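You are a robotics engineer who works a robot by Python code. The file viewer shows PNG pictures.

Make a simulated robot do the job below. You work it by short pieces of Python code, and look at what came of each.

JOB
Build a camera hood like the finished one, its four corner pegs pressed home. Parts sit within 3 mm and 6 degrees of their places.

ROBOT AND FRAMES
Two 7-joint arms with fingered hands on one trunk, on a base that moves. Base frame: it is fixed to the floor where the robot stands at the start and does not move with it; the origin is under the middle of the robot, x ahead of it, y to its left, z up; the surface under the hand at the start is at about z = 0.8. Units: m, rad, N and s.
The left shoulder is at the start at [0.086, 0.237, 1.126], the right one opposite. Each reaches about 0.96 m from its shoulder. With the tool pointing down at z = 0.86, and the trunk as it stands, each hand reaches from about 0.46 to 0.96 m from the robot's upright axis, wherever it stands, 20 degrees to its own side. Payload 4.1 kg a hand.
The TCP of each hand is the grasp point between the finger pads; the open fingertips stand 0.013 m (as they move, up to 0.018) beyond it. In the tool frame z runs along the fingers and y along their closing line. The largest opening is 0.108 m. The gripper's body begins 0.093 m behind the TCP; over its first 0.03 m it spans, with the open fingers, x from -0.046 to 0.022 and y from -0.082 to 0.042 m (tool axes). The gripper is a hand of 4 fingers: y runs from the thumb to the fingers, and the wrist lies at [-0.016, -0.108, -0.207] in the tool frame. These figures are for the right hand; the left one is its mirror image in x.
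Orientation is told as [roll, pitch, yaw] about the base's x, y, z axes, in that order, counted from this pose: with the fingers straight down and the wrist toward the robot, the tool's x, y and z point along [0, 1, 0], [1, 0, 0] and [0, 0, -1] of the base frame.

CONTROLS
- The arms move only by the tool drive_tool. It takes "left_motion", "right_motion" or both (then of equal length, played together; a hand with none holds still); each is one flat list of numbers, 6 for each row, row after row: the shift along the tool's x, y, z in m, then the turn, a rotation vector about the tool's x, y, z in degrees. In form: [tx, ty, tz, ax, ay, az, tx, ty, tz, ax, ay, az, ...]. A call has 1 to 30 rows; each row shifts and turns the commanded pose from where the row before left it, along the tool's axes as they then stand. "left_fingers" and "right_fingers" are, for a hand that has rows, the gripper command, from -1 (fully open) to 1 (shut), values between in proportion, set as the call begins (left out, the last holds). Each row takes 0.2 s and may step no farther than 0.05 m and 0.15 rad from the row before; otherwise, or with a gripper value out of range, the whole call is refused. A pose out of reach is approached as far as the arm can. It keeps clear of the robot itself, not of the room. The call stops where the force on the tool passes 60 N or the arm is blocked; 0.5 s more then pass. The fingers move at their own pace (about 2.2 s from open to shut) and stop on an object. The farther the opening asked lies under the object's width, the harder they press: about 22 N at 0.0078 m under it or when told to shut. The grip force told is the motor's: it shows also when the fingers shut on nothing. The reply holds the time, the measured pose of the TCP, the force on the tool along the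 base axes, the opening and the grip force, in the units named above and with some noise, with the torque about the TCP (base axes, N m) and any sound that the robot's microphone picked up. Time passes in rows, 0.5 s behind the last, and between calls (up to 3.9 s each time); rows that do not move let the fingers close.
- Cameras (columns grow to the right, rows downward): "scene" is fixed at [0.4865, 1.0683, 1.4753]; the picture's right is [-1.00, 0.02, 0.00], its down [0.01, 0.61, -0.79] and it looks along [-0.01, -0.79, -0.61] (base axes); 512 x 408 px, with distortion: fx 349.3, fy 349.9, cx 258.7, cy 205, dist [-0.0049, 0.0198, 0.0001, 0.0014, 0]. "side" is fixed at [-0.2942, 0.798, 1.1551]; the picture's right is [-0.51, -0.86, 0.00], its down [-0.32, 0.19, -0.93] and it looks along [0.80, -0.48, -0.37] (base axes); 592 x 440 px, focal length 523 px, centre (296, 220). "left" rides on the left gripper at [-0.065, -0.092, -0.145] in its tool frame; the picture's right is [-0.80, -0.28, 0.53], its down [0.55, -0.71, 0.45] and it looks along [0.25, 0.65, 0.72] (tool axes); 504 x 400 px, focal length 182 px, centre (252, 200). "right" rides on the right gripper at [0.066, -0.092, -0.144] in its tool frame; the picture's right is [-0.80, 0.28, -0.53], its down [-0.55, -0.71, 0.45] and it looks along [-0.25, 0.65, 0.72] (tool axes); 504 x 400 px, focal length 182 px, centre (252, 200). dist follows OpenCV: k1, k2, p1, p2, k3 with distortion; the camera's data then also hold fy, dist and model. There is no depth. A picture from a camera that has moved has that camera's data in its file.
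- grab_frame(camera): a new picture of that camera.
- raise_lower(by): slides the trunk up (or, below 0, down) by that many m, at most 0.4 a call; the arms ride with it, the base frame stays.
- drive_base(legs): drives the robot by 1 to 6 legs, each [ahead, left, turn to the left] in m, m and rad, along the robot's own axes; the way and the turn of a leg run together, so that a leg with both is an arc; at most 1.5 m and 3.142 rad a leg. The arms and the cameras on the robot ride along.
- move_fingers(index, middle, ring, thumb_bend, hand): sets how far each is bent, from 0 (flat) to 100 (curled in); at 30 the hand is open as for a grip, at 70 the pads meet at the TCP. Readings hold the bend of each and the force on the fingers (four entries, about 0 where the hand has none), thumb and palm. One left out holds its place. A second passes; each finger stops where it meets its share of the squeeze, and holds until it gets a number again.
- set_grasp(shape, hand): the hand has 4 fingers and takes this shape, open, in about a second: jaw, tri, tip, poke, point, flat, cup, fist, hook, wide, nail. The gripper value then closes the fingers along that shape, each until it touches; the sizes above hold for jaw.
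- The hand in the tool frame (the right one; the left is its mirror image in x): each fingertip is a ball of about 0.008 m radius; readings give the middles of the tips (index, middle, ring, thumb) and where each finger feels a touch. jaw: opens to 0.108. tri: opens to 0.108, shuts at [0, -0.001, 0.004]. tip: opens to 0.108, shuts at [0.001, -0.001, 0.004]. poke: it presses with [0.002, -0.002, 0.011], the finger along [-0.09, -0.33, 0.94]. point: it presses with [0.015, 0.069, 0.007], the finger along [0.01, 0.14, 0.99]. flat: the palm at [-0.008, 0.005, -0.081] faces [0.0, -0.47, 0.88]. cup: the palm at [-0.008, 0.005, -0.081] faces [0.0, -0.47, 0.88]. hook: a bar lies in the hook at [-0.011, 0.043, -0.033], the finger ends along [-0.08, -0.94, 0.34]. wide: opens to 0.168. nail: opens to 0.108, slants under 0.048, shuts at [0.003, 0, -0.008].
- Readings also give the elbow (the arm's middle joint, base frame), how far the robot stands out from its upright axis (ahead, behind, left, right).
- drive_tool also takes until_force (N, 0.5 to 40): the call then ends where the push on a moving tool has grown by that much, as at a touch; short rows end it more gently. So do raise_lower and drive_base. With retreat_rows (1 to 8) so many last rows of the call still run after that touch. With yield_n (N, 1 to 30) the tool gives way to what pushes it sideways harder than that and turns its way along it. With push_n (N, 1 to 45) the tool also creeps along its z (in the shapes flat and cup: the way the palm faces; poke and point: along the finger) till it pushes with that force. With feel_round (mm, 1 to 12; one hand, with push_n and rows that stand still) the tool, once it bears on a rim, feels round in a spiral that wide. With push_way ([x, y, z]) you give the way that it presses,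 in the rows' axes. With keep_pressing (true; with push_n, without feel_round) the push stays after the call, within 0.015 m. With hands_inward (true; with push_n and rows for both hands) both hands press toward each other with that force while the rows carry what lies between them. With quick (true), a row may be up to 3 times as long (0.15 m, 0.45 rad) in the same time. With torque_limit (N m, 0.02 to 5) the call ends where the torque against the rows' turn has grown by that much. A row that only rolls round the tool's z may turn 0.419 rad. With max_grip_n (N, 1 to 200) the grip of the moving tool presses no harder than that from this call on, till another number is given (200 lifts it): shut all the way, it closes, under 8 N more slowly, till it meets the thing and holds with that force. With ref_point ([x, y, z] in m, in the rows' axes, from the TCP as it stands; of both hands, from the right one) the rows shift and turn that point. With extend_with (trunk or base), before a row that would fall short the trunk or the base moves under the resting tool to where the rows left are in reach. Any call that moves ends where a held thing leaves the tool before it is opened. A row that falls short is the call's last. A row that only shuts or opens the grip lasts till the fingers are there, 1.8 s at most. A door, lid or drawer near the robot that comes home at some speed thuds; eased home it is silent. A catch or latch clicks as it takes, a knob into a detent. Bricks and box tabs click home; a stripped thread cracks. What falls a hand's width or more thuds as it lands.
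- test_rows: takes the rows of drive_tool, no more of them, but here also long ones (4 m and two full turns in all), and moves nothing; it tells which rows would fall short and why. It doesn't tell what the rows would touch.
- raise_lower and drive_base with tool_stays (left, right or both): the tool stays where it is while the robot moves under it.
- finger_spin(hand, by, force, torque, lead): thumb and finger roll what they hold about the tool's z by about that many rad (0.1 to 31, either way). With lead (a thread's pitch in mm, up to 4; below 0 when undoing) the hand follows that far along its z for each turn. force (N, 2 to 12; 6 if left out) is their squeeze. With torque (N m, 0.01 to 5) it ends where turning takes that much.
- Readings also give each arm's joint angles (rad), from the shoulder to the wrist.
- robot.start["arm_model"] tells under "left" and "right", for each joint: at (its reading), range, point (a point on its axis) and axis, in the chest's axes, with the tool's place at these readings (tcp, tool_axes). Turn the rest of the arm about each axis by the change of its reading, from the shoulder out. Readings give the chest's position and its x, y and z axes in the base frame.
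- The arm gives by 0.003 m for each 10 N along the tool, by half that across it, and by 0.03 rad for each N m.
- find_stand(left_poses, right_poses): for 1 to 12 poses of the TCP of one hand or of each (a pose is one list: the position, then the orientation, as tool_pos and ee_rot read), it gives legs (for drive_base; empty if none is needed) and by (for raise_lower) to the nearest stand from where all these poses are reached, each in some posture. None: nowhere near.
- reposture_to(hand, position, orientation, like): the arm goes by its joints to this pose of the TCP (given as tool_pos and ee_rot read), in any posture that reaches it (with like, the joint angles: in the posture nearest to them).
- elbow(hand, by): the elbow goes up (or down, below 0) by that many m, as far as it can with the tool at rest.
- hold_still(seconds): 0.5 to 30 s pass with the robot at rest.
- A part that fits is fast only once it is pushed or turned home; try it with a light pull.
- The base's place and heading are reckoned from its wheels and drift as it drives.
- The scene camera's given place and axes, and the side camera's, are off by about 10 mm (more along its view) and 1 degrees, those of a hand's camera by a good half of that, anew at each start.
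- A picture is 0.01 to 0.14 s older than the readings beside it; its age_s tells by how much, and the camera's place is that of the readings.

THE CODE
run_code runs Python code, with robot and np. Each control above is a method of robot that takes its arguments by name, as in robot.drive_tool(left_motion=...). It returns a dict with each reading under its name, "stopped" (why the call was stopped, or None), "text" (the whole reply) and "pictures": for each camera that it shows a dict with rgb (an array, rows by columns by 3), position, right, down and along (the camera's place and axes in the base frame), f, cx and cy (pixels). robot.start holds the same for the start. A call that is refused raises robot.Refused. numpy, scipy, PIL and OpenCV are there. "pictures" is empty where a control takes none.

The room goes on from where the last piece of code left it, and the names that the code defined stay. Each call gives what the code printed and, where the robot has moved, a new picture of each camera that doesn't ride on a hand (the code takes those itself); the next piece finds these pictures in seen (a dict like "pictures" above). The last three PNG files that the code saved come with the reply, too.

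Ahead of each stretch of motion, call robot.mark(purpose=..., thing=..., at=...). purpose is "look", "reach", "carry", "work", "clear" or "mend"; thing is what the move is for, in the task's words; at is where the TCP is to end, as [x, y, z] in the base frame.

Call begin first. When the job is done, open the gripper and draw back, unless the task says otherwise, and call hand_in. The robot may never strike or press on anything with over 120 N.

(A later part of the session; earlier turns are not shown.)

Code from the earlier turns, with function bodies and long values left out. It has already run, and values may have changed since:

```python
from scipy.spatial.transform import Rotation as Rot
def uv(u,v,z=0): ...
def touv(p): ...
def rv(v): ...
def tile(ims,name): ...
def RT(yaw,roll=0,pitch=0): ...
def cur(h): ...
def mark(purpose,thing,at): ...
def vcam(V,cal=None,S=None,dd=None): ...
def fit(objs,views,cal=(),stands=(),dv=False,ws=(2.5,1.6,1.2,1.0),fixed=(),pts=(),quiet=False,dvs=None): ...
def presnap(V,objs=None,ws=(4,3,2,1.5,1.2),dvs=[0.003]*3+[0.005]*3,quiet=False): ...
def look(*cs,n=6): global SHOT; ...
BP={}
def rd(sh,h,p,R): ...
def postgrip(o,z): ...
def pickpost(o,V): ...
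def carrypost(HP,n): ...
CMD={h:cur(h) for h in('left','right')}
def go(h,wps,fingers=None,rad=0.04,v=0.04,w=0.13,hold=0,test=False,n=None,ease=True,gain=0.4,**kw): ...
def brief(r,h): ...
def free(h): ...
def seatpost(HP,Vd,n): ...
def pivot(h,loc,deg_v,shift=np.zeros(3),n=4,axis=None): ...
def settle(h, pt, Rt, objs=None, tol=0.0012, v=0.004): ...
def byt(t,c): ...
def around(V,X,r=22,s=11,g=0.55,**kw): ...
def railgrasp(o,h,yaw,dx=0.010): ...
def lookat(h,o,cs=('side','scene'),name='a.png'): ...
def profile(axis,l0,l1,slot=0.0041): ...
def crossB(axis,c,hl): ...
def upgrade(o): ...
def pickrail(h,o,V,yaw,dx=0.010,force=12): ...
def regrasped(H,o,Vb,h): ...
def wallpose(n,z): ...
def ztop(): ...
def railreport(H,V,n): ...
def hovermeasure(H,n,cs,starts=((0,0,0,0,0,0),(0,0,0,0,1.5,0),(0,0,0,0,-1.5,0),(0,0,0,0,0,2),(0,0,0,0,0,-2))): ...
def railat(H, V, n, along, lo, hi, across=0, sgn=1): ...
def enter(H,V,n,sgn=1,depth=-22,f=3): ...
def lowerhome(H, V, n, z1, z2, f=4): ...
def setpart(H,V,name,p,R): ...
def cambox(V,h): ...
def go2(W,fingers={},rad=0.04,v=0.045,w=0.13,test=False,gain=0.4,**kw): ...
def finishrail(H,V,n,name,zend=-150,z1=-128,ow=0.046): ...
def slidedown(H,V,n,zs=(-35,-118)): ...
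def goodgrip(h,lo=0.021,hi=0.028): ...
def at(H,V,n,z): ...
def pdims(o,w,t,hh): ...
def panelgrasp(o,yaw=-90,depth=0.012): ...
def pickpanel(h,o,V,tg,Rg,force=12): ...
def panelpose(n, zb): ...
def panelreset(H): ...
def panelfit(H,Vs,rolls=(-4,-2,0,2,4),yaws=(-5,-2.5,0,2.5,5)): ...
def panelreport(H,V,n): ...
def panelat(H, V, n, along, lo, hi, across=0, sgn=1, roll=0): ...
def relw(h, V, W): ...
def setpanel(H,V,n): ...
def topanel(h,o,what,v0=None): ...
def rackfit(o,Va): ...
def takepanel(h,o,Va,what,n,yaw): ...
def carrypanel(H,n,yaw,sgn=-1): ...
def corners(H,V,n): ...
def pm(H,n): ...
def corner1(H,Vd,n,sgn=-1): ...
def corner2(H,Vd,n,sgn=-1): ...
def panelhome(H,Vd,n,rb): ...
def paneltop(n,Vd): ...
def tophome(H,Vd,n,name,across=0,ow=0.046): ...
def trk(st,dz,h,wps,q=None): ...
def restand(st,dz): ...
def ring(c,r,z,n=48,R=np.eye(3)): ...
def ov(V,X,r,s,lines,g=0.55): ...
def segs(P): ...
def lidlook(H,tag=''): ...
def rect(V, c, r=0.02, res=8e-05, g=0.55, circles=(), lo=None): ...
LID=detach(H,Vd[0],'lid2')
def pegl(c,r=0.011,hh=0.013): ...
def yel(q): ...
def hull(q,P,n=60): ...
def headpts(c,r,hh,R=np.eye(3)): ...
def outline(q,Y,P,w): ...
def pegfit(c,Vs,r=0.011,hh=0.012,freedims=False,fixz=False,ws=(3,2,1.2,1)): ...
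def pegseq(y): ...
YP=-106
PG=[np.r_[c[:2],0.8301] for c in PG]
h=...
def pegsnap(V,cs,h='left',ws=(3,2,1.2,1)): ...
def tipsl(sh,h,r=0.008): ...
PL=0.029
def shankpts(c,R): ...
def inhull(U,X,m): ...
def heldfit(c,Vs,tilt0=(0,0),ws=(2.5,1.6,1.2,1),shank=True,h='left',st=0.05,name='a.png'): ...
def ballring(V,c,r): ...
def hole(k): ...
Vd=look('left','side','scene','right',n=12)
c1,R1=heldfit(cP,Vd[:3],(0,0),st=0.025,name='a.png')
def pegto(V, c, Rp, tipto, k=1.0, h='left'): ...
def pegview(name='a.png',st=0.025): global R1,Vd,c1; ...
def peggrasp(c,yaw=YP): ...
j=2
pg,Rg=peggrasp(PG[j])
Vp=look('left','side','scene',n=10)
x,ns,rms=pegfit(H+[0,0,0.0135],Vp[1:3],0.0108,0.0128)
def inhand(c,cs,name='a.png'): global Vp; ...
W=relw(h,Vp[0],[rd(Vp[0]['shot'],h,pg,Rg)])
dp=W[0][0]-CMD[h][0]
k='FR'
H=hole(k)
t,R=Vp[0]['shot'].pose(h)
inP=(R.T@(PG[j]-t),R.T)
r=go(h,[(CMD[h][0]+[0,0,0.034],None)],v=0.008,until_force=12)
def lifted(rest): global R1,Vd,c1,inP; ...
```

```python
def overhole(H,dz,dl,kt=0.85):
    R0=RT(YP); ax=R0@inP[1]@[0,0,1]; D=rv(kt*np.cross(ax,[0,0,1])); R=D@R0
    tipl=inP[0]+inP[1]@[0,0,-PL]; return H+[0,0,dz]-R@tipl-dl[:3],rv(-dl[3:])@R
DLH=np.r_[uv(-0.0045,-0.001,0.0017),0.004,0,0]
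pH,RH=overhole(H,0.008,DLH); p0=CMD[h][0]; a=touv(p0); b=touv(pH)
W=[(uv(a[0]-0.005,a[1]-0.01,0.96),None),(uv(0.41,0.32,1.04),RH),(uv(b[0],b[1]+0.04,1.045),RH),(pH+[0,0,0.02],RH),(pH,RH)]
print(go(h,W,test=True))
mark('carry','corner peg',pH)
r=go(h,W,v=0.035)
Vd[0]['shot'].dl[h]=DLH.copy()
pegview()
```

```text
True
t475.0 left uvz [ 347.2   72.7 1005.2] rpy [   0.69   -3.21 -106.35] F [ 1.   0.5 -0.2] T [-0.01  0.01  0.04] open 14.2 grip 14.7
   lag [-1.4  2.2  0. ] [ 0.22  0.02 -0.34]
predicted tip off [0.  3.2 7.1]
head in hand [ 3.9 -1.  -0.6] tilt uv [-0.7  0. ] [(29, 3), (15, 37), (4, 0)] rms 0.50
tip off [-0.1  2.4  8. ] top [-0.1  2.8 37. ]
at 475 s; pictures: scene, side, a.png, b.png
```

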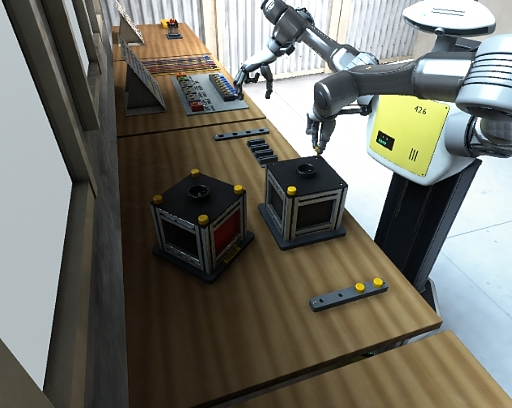

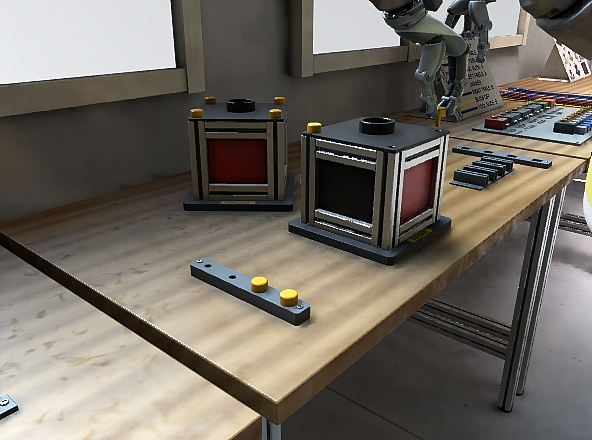

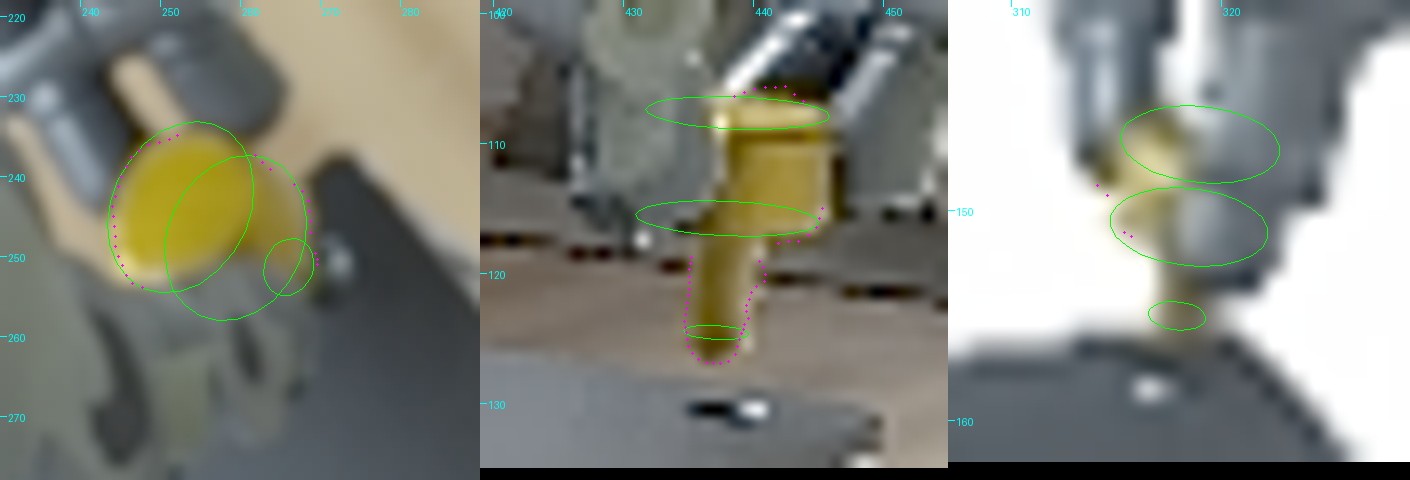

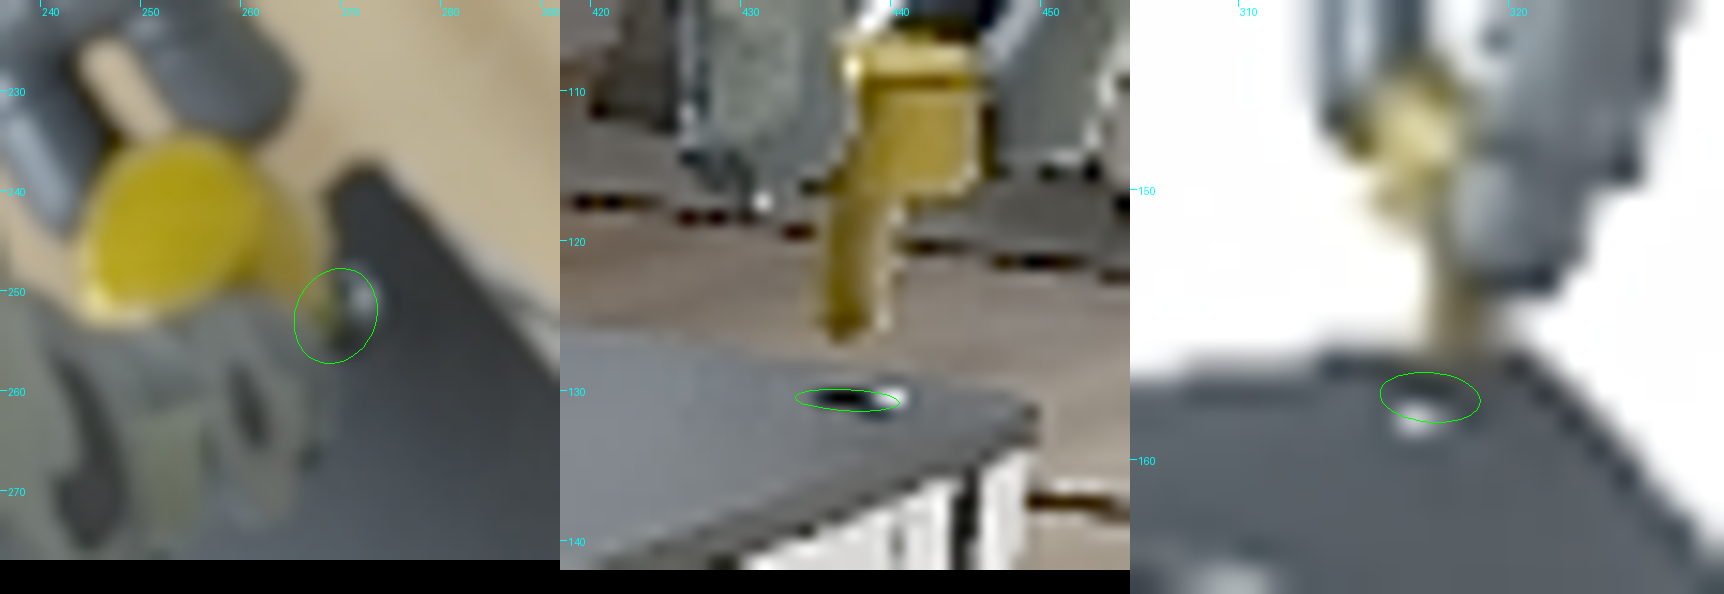

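```python
import copy
old={o:(o.p.copy(),o.R.copy()) for o in [LID]+list(BP.values())}
fit([LID,BP['FR'],BP['FL']],Vd,dv=False)
H2=hole(k); print(np.round(touv(H2-H)*1000,1))
for a in(-1,1):
    for b_ in(-1,1): print(np.round(touv(LID.p+LID.R@[a*.07,b_*.07,0])*1000,1))
hc=min([LID.p+LID.R@[a*.07,b_*.07,0] for a in(-1,1) for b_ in(-1,1)],key=lambda x:np.linalg.norm(x-H))
ims=[]
for V in Vd:
    q=vcam(V); sc=np.linalg.norm(q['position']-H)/q['f']; r=int(0.032/sc)+1; s_=max(1,int(300/r))
    sq=np.array([LID.p+LID.R@[a*.08,b_*.08,0] for a,b_ in((1,1),(1,-1),(-1,-1),(-1,1),(1,1))])
    ims.append(ov(V,H+[0,0,0.002],r,s_,[ring(hc,0.0054,0)]))
tile(ims,'b.png')
```

```text
rms px 0.37 n 1280
lid2    uvz [418.1 140.4 969.6] rpy [ 0.    0.   -0.22] sd [0.11 0.12 0.11 2.47]
FR      uvz [349.3  68.5 965.2] rpy [-0.11 -0.05  0.05] sd [ 0.74  0.83  0.59  7.08  5.78 12.32]
FL      uvz [347.1 210.4 965.3] rpy [-0.49 -0.54  0.01] sd [0.22 0.3  0.32 3.15 2.06 8.42]
[ 0.4 -0.6 -0.1]
[347.8  70.6 969.6]
[348.3 210.6 969.6]
[487.8  70.1 969.6]
[488.3 210.1 969.6]
at 475 s; pictures: b.png
```

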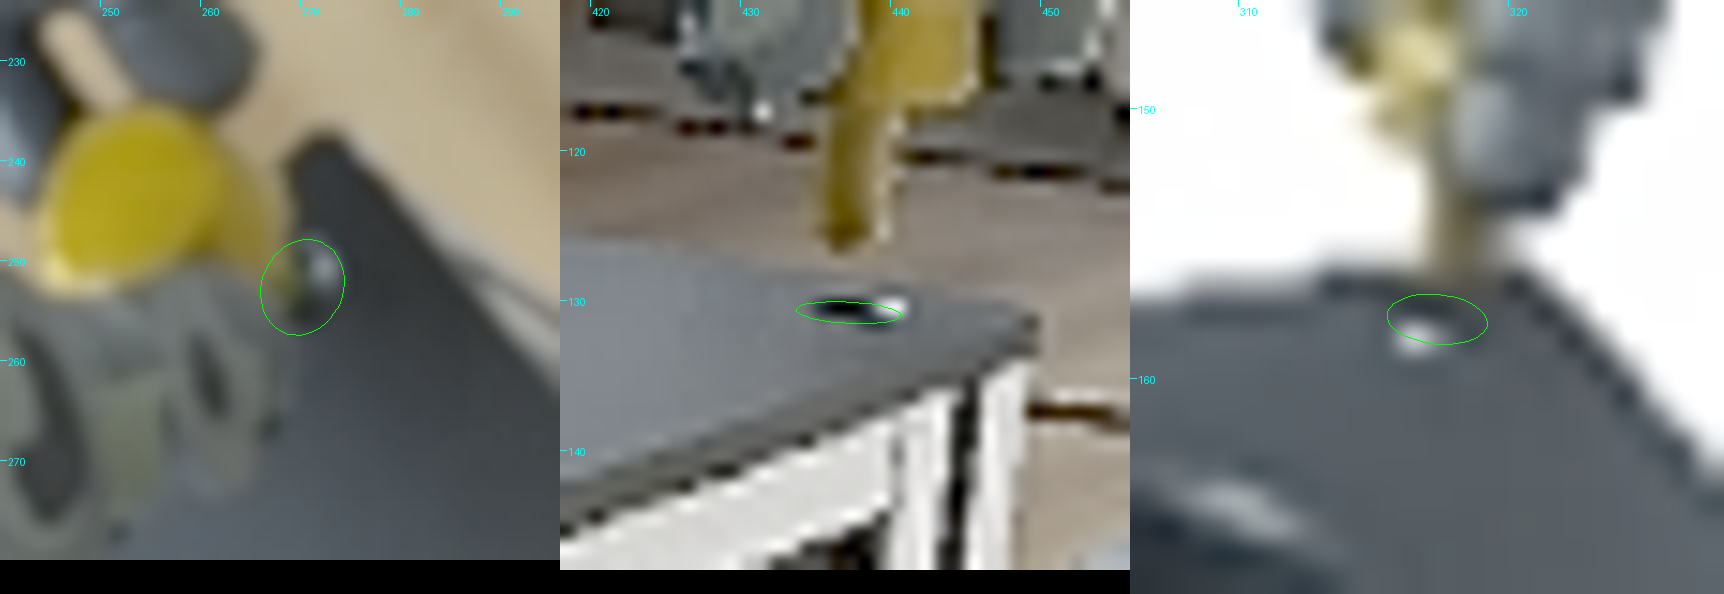

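```python
H=uv(0.3482,0.0696,0.9696)
W=relw(h,Vd[0],[pegto(Vd[0],c1,R1,H+[0,0,0.0005],0.5)])
print(np.round(touv(W[0][0]-CMD[h][0])*1000,1))
t,R=Vd[0]['shot'].pose(h); inP=(R.T@(c1-t),R.T@R1)
mark('carry','corner peg',W[0][0])
r=go(h,W,v=0.003,until_force=5)
pegview()
```

```text
[-0.1 -2.9 -7.6]
t477.3 left uvz [346.3  68.6 999.5] rpy [   0.69   -3.38 -106.24] F [ 0.1 -0.4  1.8] T [-0.08  0.03  0.  ] open 14.8 grip 14.2
   lag [-1.7  0.1  1.9] [-0.4   0.08 -0.09]
predicted tip off [-0.5 -2.4  1. ]
head in hand [ 4.3 -0.9 -0.8] tilt uv [-2.  -0.5] [(30, 0), (16, 14), (5, 0)] rms 0.45
tip off [-0.  -3.1  1.2] top [-0.3 -2.1 30.2]
at 477 s; pictures: scene, side, a.png, b.png
```

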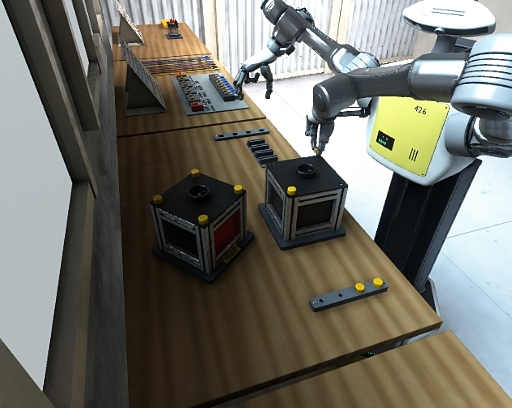

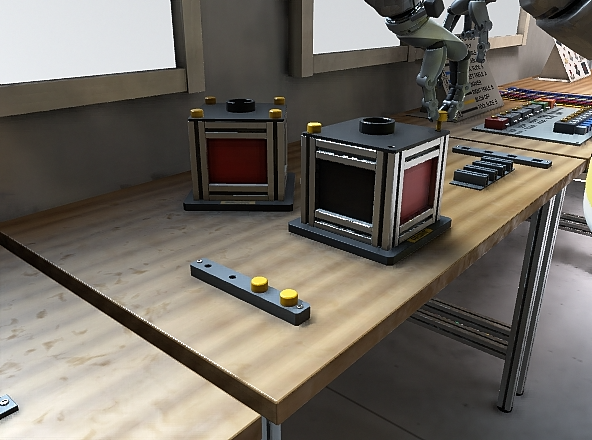

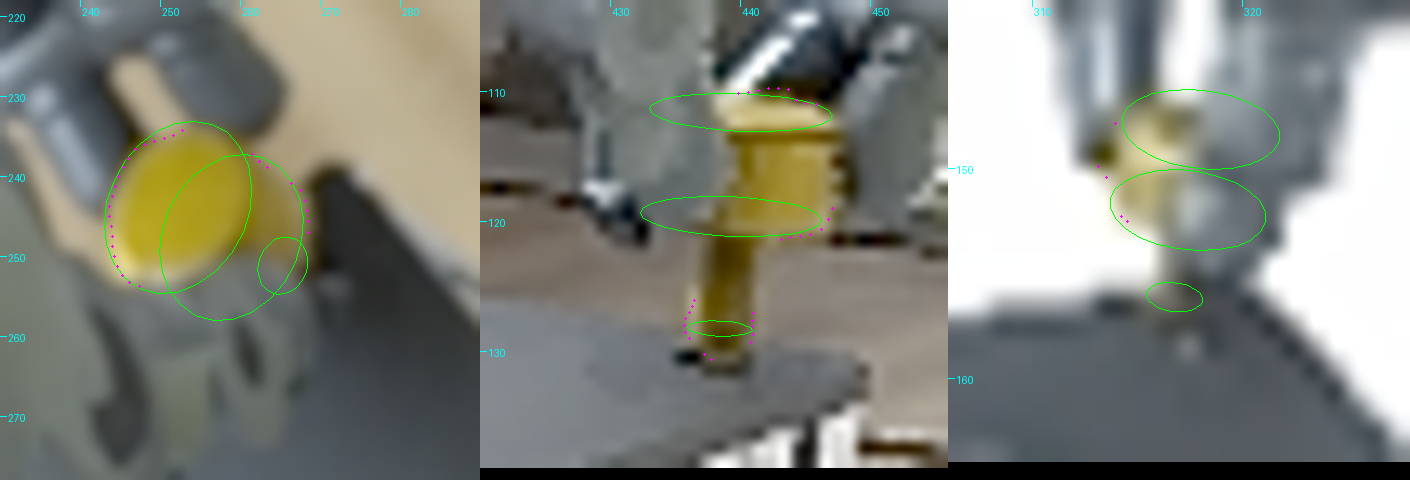

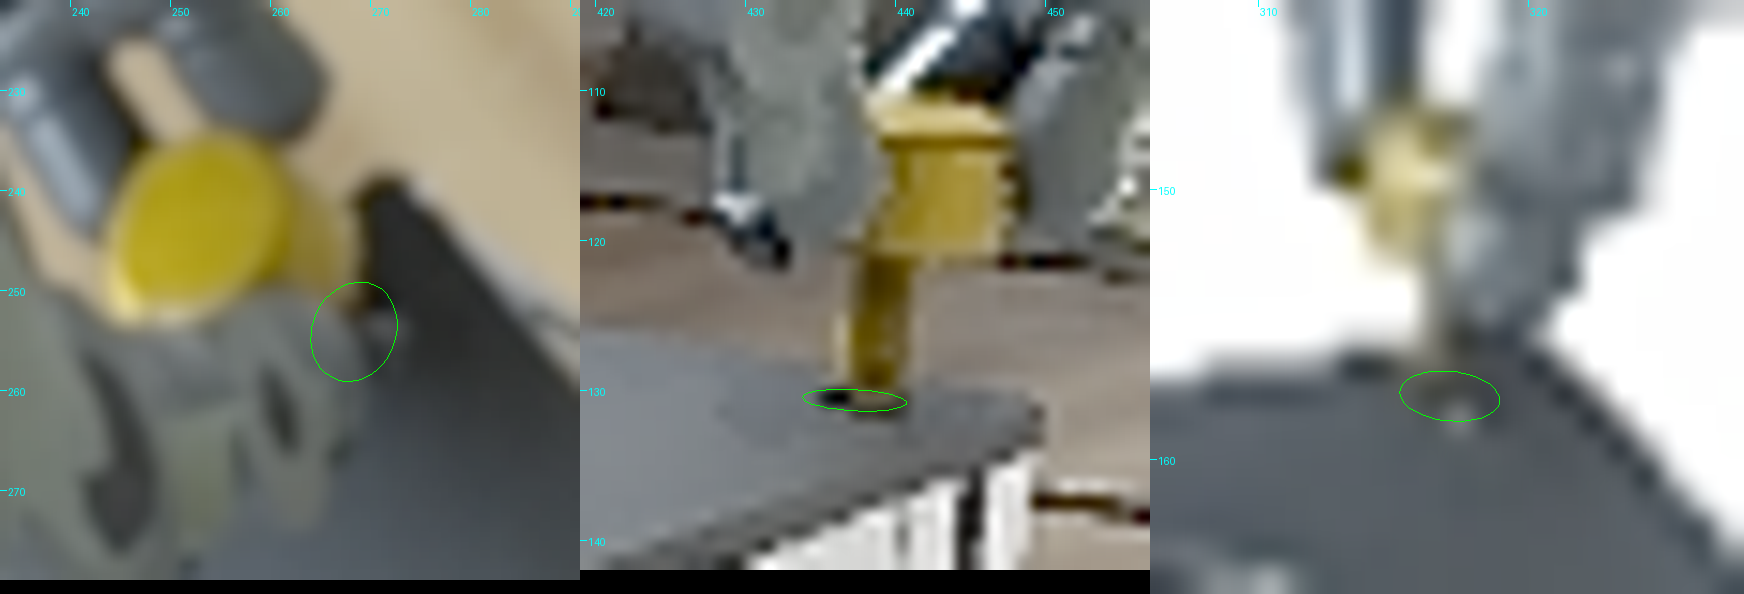

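```python
mark('carry','corner peg',cur(h)[0]+uv(0.0004,0.002,0))
r=go(h,[(CMD[h][0]+uv(0.0,0.0018,0.0003),None)],v=0.001,until_force=5)
pegview()
```

```text
t478.6 left uvz [346.3  69.6 997.2] rpy [   0.69   -3.38 -106.35] F [-0.4 -0.1  0.1] T [ 0.02 -0.03  0.  ] open 15.9 grip 14.3
   lag [-1.  -0.7 -1.5] [-0.24  0.05 -0.17]
predicted tip off [-0.4 -0.8 -0. ]
head in hand [ 3.5 -1.5 -1.3] tilt uv [-1.8  0.4] [(32, 1), (17, 3), (0, 0)] rms 0.44
tip off [-0.9 -0.6  0.6] top [-0.7  0.3 29.6]
at 479 s; pictures: scene, side, a.png, b.png
```

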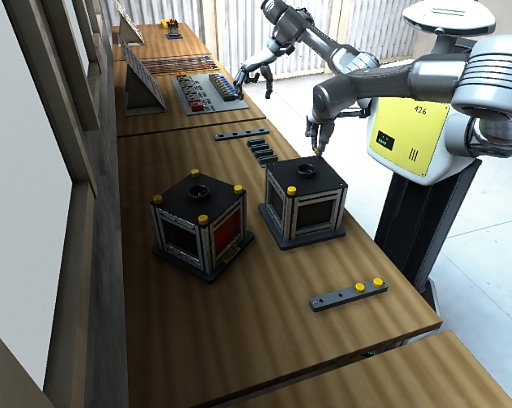

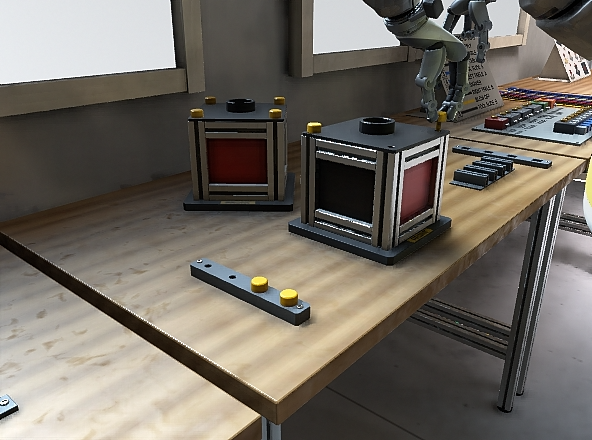

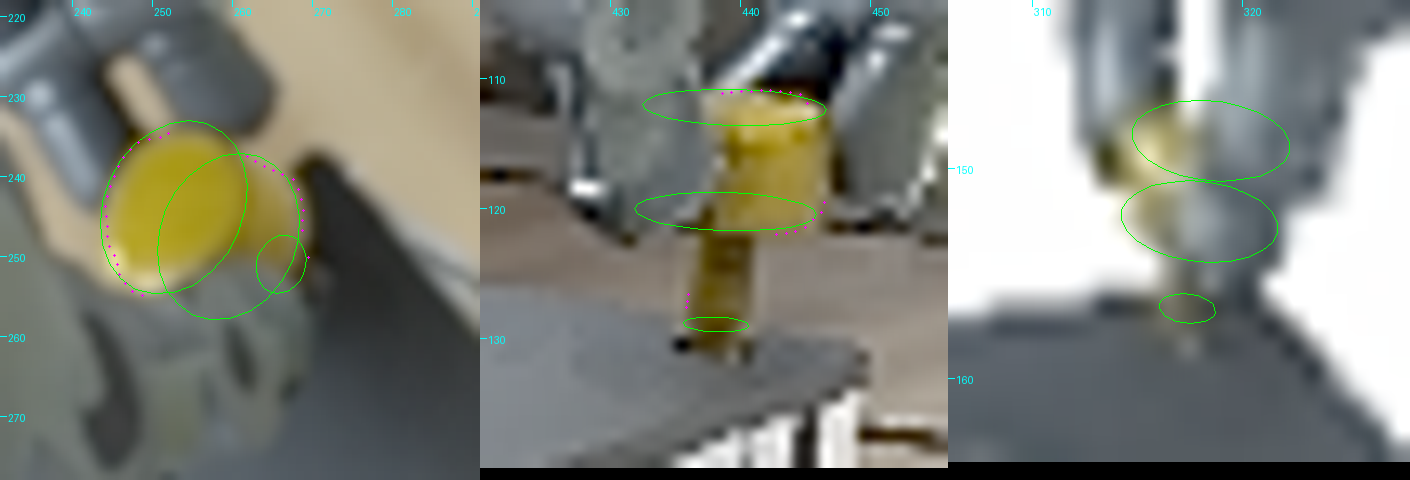

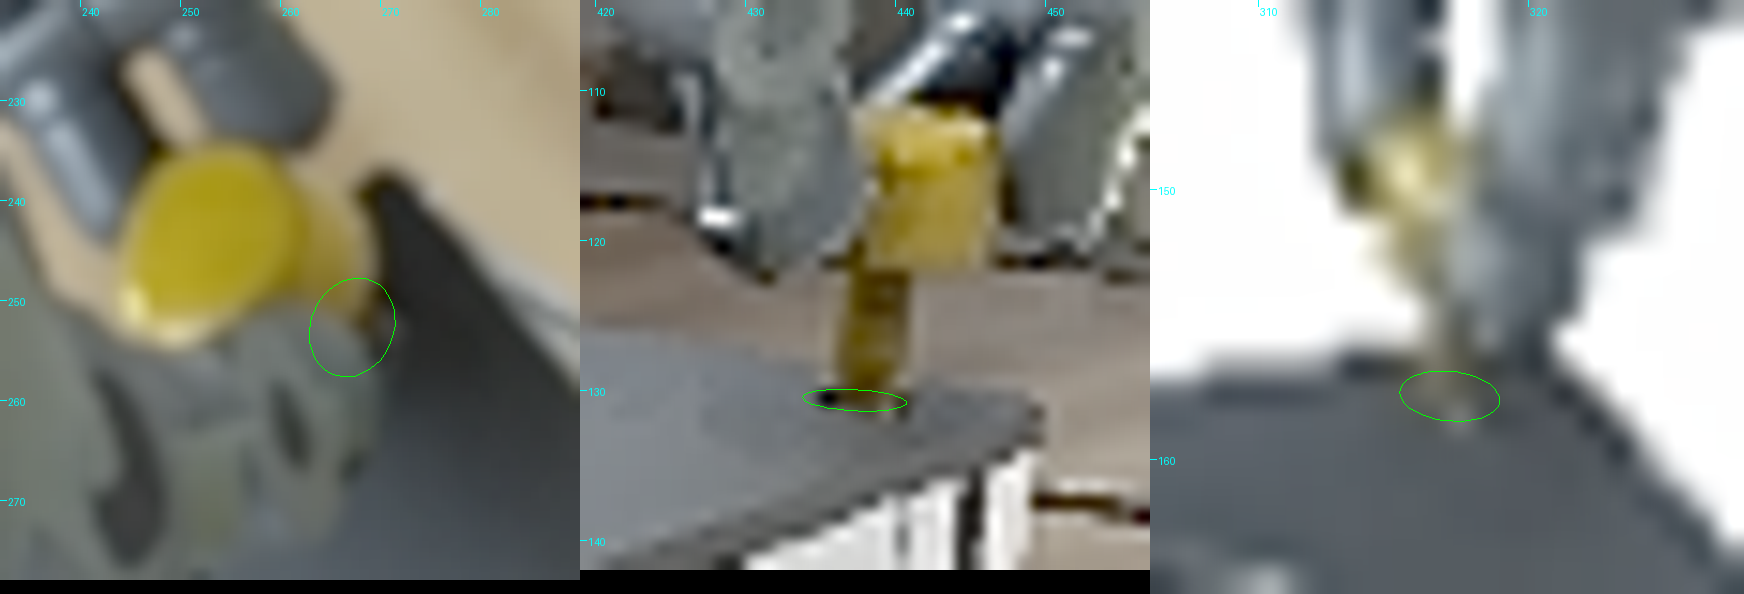

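```python
t0=cur(h)[0].copy()
mark('work','corner peg',t0-[0,0,0.016])
p0=CMD[h][0]
r=go(h,[(p0+uv(0.0008,0.0002,-0.003),None),(p0+uv(0.0008,0.0002,-0.016),None)],v=0.002,until_force=7,rad=0.002)
print(r['left_finger forces'],r['left_fingertips'],'sunk',(t0-cur(h)[0])[2]*1000)
pegview()
```

```text
t480.1 left uvz [347.7  70.4 996.3] rpy [   0.69   -3.38 -106.35] F [-0.3  0.1  0.5] T [ 0.    0.   -0.01] open 15.4 grip 19.6
   > stopped in row 5 (left hand): the force on the tool changed by as much as was asked; the commanded pose now lies on the row's line, as far along as the tool got
   lag [0.3 0.3 0.1] [-0.14  0.03 -0.1 ]
[5.9, 12.4, 0.0, 0.1, 18.2, 0.0] [[-0.009, 0.0136, 0.0037], [0.0099, 0.0137, 0.0037], [0.0276, -0.0037, -0.0711], [-0.0003, -0.0144, 0.0015]] sunk 0.9000000000000119
predicted tip off [ 0.2 -0.3 -1.1]
head in hand [ 3.9 -0.6 -1.6] tilt uv [-1.4 -0.4] [(31, 0), (17, 6), (9, 0)] rms 0.43
tip off [ 0.3 -1.  -0.2] top [ 0.1 -0.2 28.8]
at 480 s; pictures: scene, side, a.png, b.png
```

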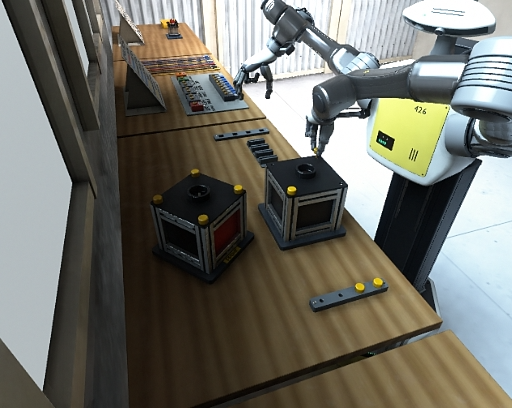

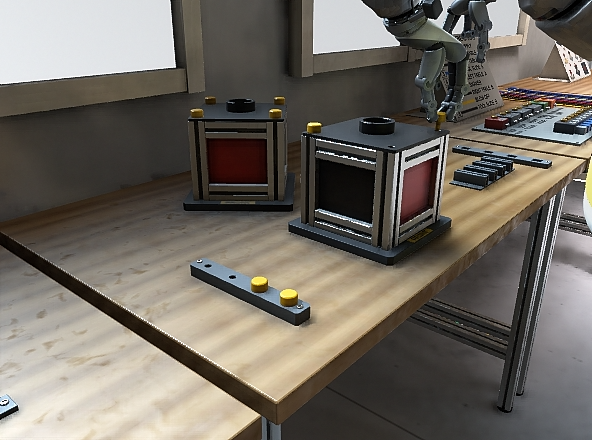

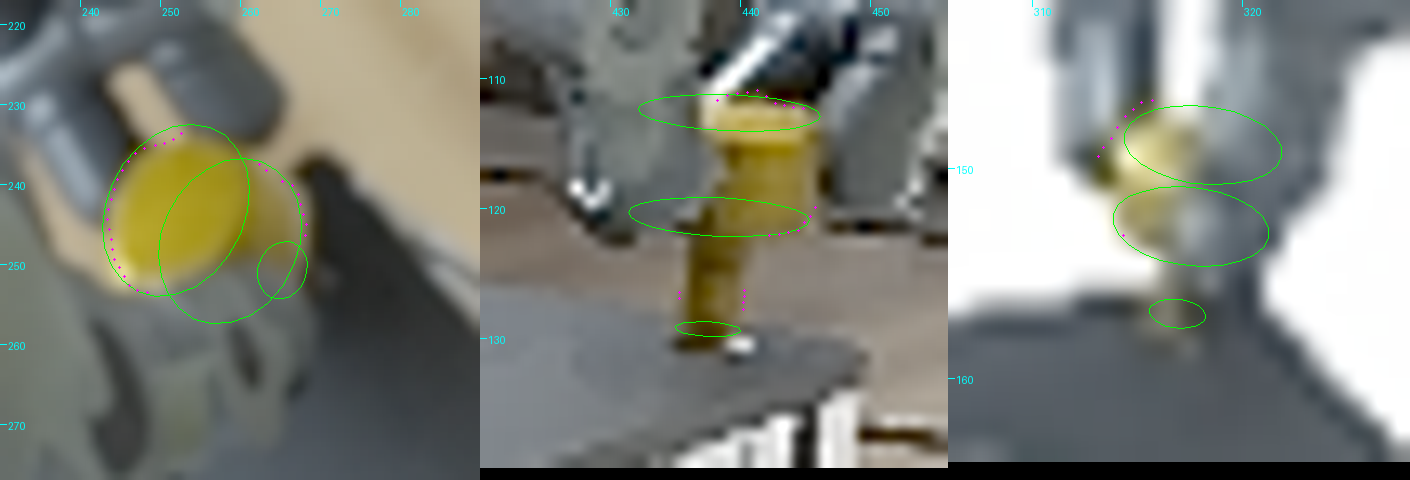

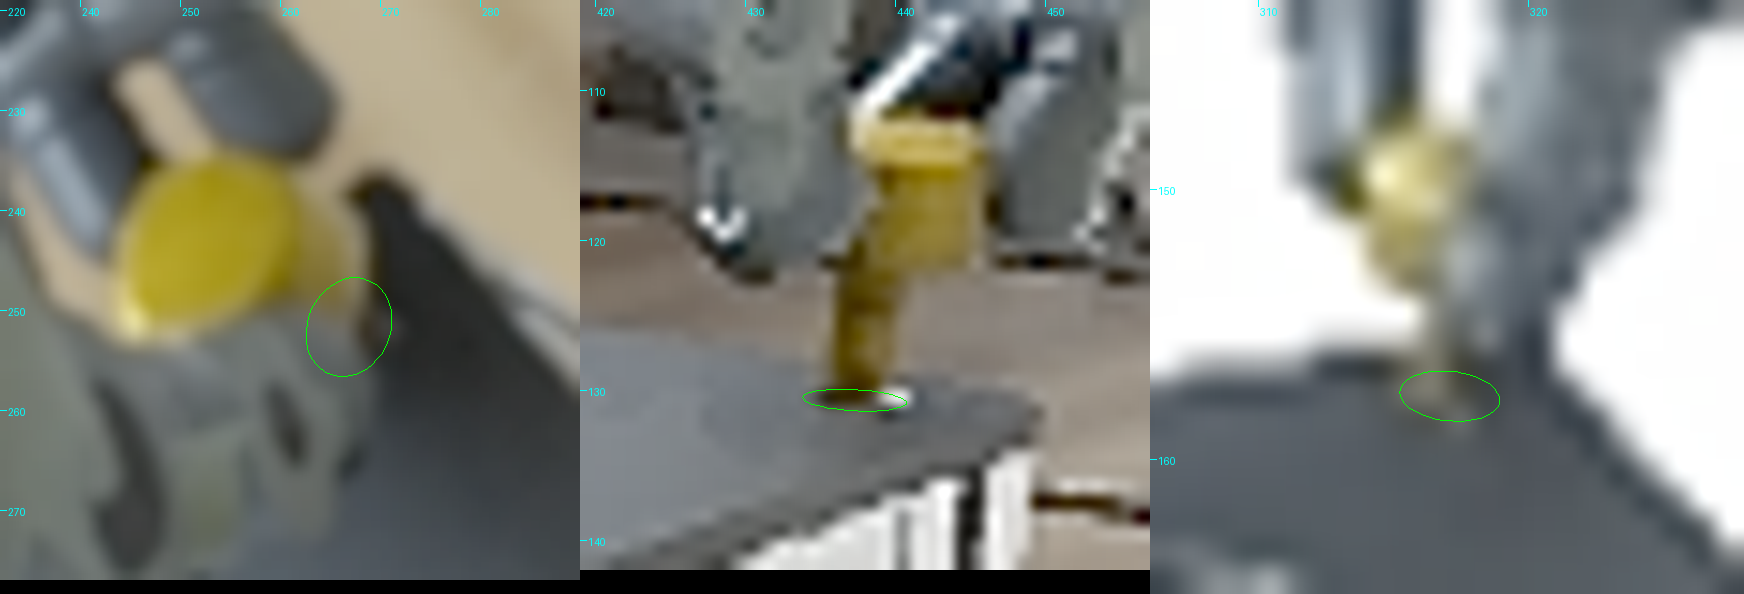

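```python
t0=cur(h)[0].copy()
mark('work','corner peg',t0+uv(-0.001,0.0008,-0.004))
p0=CMD[h][0]
r=go(h,[(p0+uv(-0.0012,0.0009,0.0005),None),(p0+uv(-0.0012,0.0009,-0.0036),None)],v=0.001,until_force=4,rad=0.0005,ease=False,hold=1)
print(r['left_finger forces'],r['left_fingertips'],'moved',touv(cur(h)[0]-t0)*1000)
pegview()
```

```text
t482.0 left uvz [348.5  70.5 992.2] rpy [   0.69   -3.38 -106.35] F [-0.1 -0.9  1.5] T [0.   0.01 0.02] open 15.9 grip 20.6
   lag [ 2.2 -0.6 -0.5] [-0.09  0.02 -0.06]
[5.0, 11.8, 0.1, 0.0, 17.6, 0.1] [[-0.0108, 0.0144, 0.0034], [0.0112, 0.0134, 0.0039], [0.0276, -0.0037, -0.0711], [-0.0003, -0.0144, 0.0015]] moved [ 0.8855  0.1261 -4.1   ]
predicted tip off [ 0.4  0.6 -6.7]
head in hand [ 2.8 -2.3 -3.6] tilt uv [-2.7 -0. ] [(39, 0), (20, 0), (0, 0)] rms 0.39
tip off [-0.3  1.5 -3.9] top [-0.3  2.9 25.1]
at 482 s; pictures: scene, side, a.png, b.png
```

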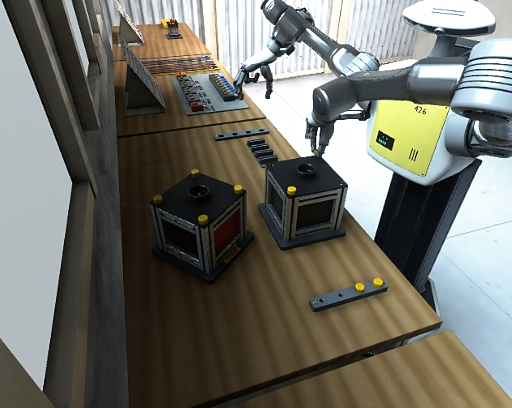

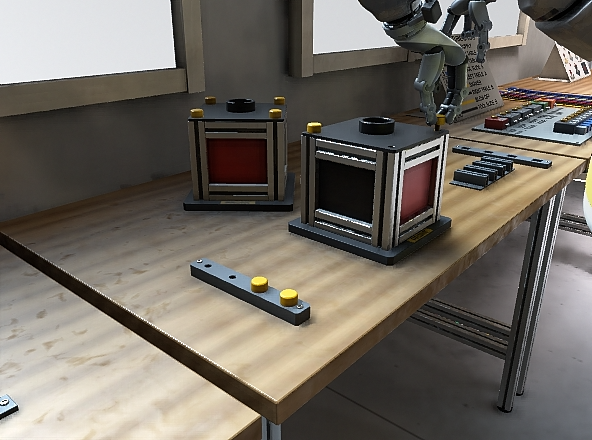

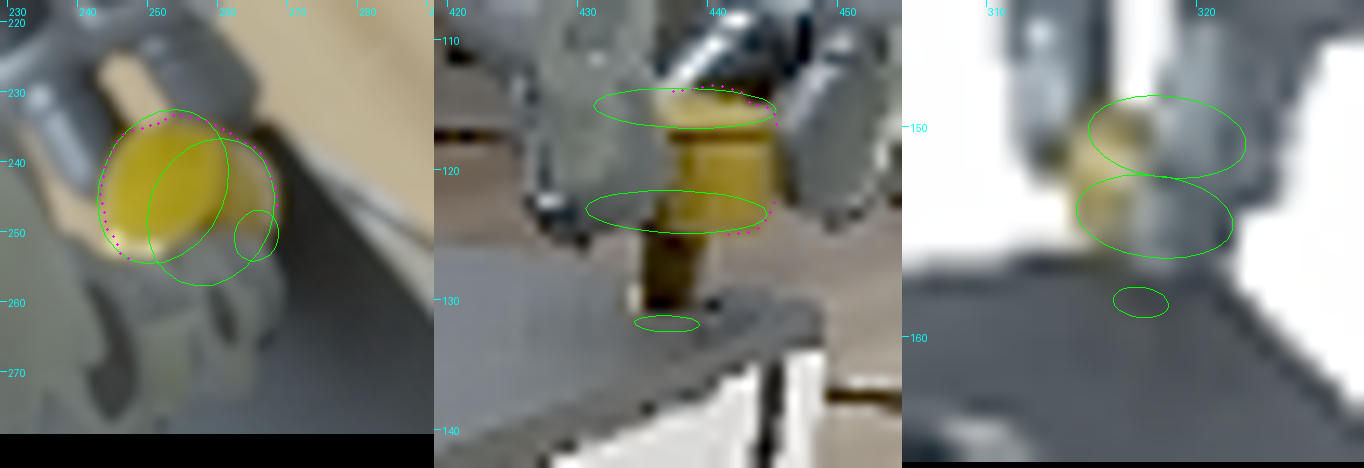

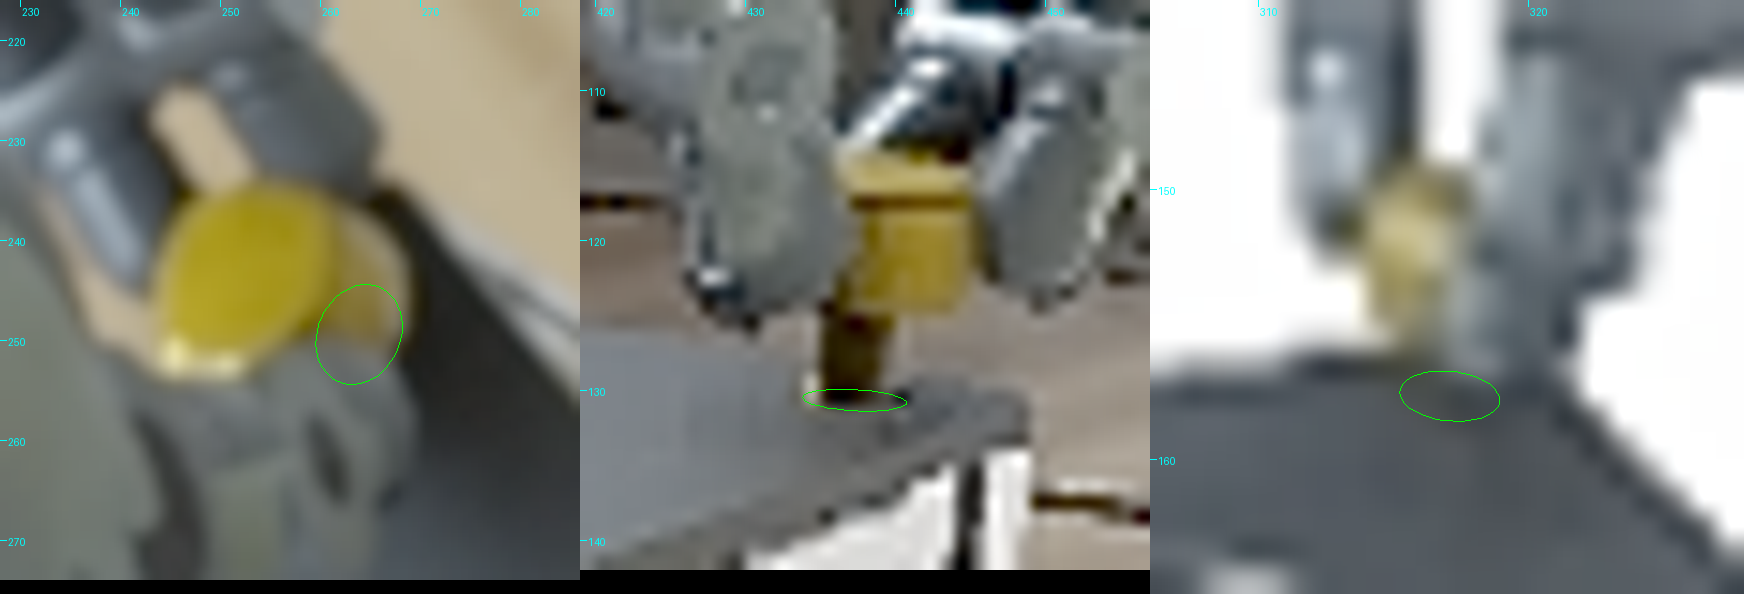

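```python
fit([LID,BP['FR']],Vd,dv=False)
print(np.round(touv(LID.p+LID.R@[-.07,-.07,0])*1000,1))
t0=cur(h)[0].copy()
mark('work','corner peg',t0+uv(0,0,-0.011))
p0=CMD[h][0]
r=go(h,[(p0+uv(0.0003,-0.0008,-0.002),None),(p0+uv(0.0003,-0.0008,-0.012),None)],v=0.0015,until_force=6,rad=0.001,ease=False)
print(r['left_finger forces'],r['left_fingertips'],'moved',touv(cur(h)[0]-t0)*1000)
pegview()
```

```text
rms px 0.46 n 805
lid2    uvz [418.1 140.3 969.6] rpy [ 0.    0.   -0.16] sd [0.12 0.12 0.12 2.63]
FR      uvz [349.4  68.7 965.3] rpy [-0.12  0.1   0.05] sd [ 0.7   0.82  0.59  7.05  5.61 11.82]
[347.9  70.5 969.6]
t484.6 left uvz [348.   69.7 985.4] rpy [   0.69   -3.44 -106.24] F [ 0.4 -0.9  2.4] T [ 0.01 -0.   -0.02] open 15.0 grip 19.9
   > stopped in row 9 (left hand): the force on the tool changed by as much as was asked; the commanded pose now lies on the row's line, as far along as the tool got
   lag [ 0.5 -0.4  0. ] [-0.11  0.03  0.08]
[5.9, 14.6, 0.1, 0.1, 17.6, 0.0] [[-0.0108, 0.0144, 0.0034], [0.0096, 0.0142, 0.0039], [0.0276, -0.0037, -0.0711], [-0.0003, -0.0144, 0.0015]] moved [-0.5064 -0.8852 -6.8   ]
predicted tip off [  0.2  -0.2 -13. ]
head in hand [ 2.6 -1.7 -2.5] tilt uv [-2.   0.2] [(34, 0), (10, 0), (0, 0)] rms 0.50
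tip off [ -1.1   0.4 -11.2] top [-1.   1.4 17.8]
at 485 s; pictures: scene, side, a.png, b.png
```

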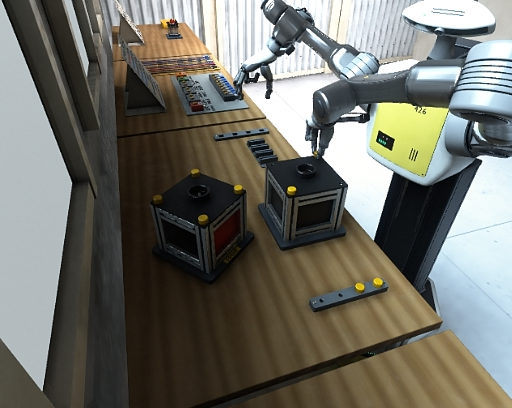

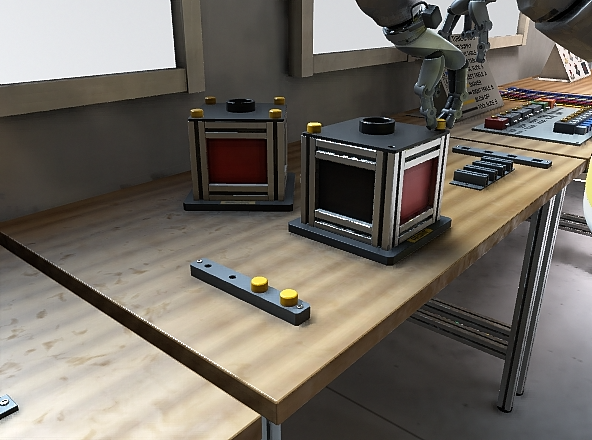

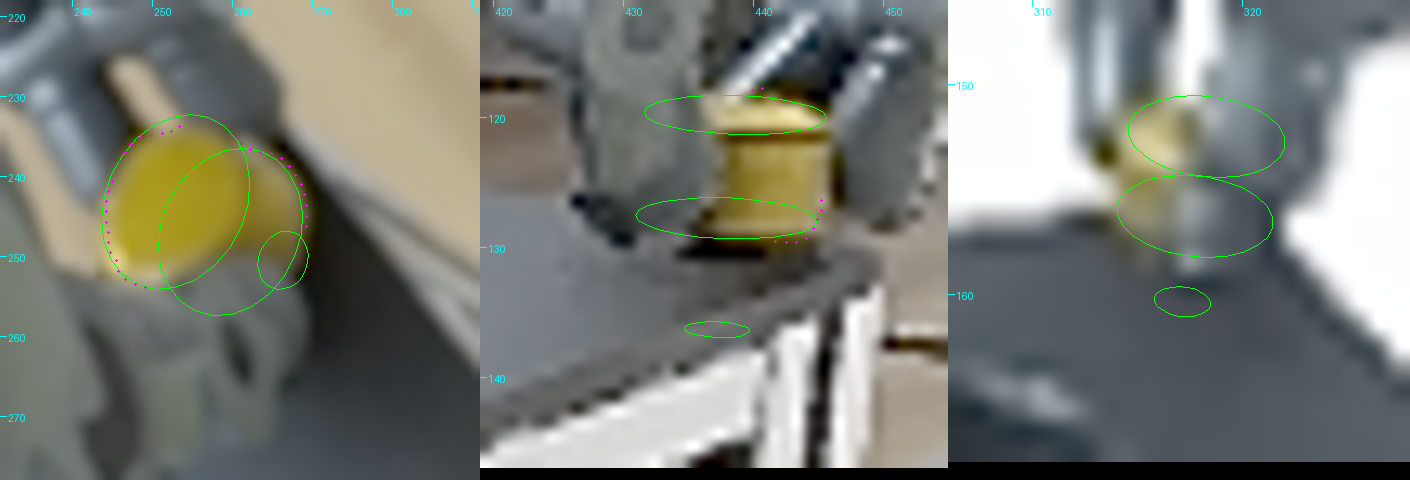

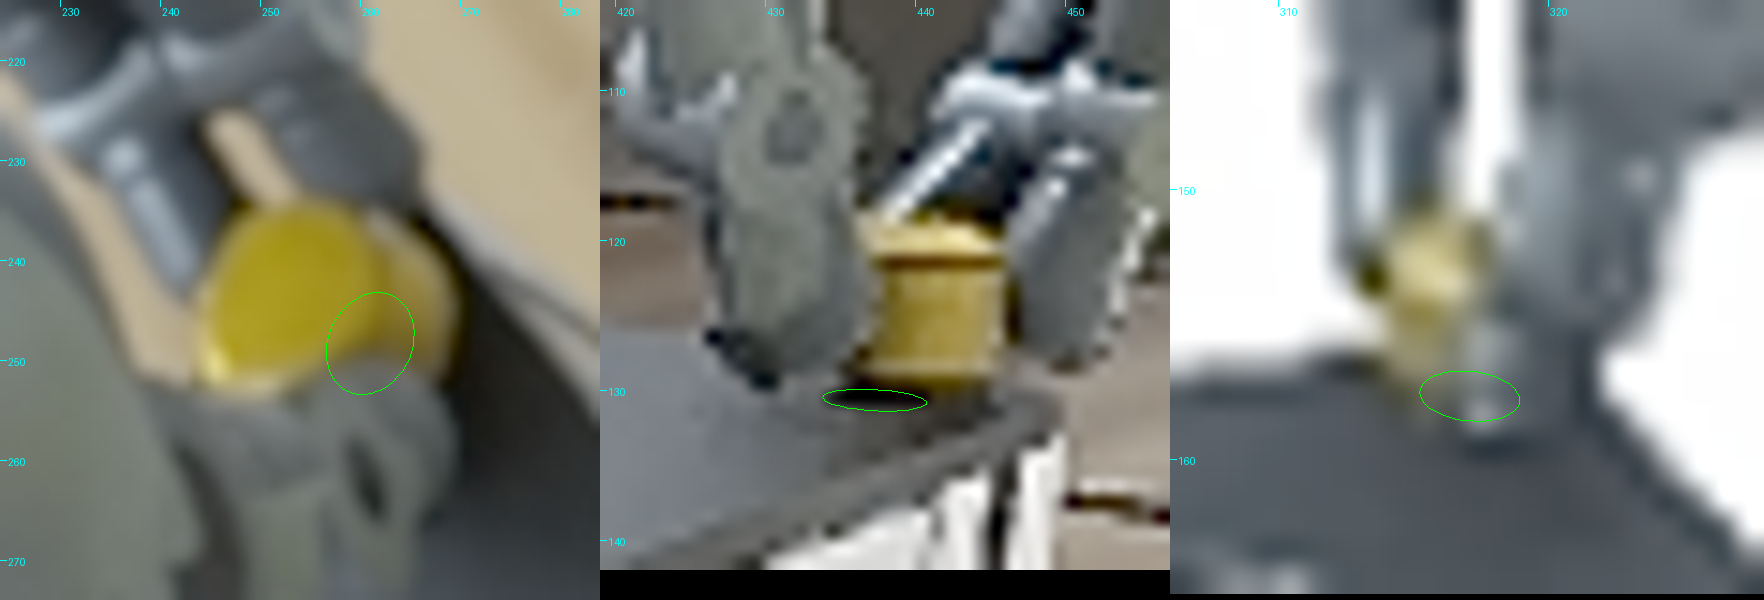

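```python
t1=cur(h)[0].copy()
mark('work','corner peg',t1-[0,0,0.004])
r=go(h,[(CMD[h][0]+uv(0,0,-0.013),None)],v=0.0015,until_force=25,ease=False,max_grip_n=25,fingers=1)
print(r['left_finger forces'],r['left_fingertips'],r['left_touch'],'sunk',(t1-cur(h)[0])[2]*1000)
pegview()
```

```text
t486.9 left uvz [348.1  70.9 981.7] rpy [   1.09   -2.64 -106.35] F [ 2.1  0.3 24.1] T [ 0.28 -0.03 -0.09] open 16.9 grip 22.3
   lag [0.4 1.  9.3] [ 0.59 -0.59 -0.05]
[9.4, 11.8, 0.1, 0.0, 39.2, 0.0] [[-0.0083, 0.0129, 0.0038], [0.0107, 0.0142, 0.0048], [0.0276, -0.0037, -0.0711], [0.0003, -0.0149, 0.0012]] [[-0.0068, 0.0085, 0.003], [0.0074, 0.0105, 0.0044], None, [-0.0019, -0.013, 0.0054]] sunk 3.7000000000000366
predicted tip off [  0.6   0.2 -16.6]
head in hand [ 3.3 -1.8 -3.8] tilt uv [-1.4 -0.6] [(39, 0), (16, 0), (0, 0)] rms 0.43
tip off [  0.2   0.6 -13.5] top [-0.1  1.3 15.5]
at 487 s; pictures: scene, side, a.png, b.png
```

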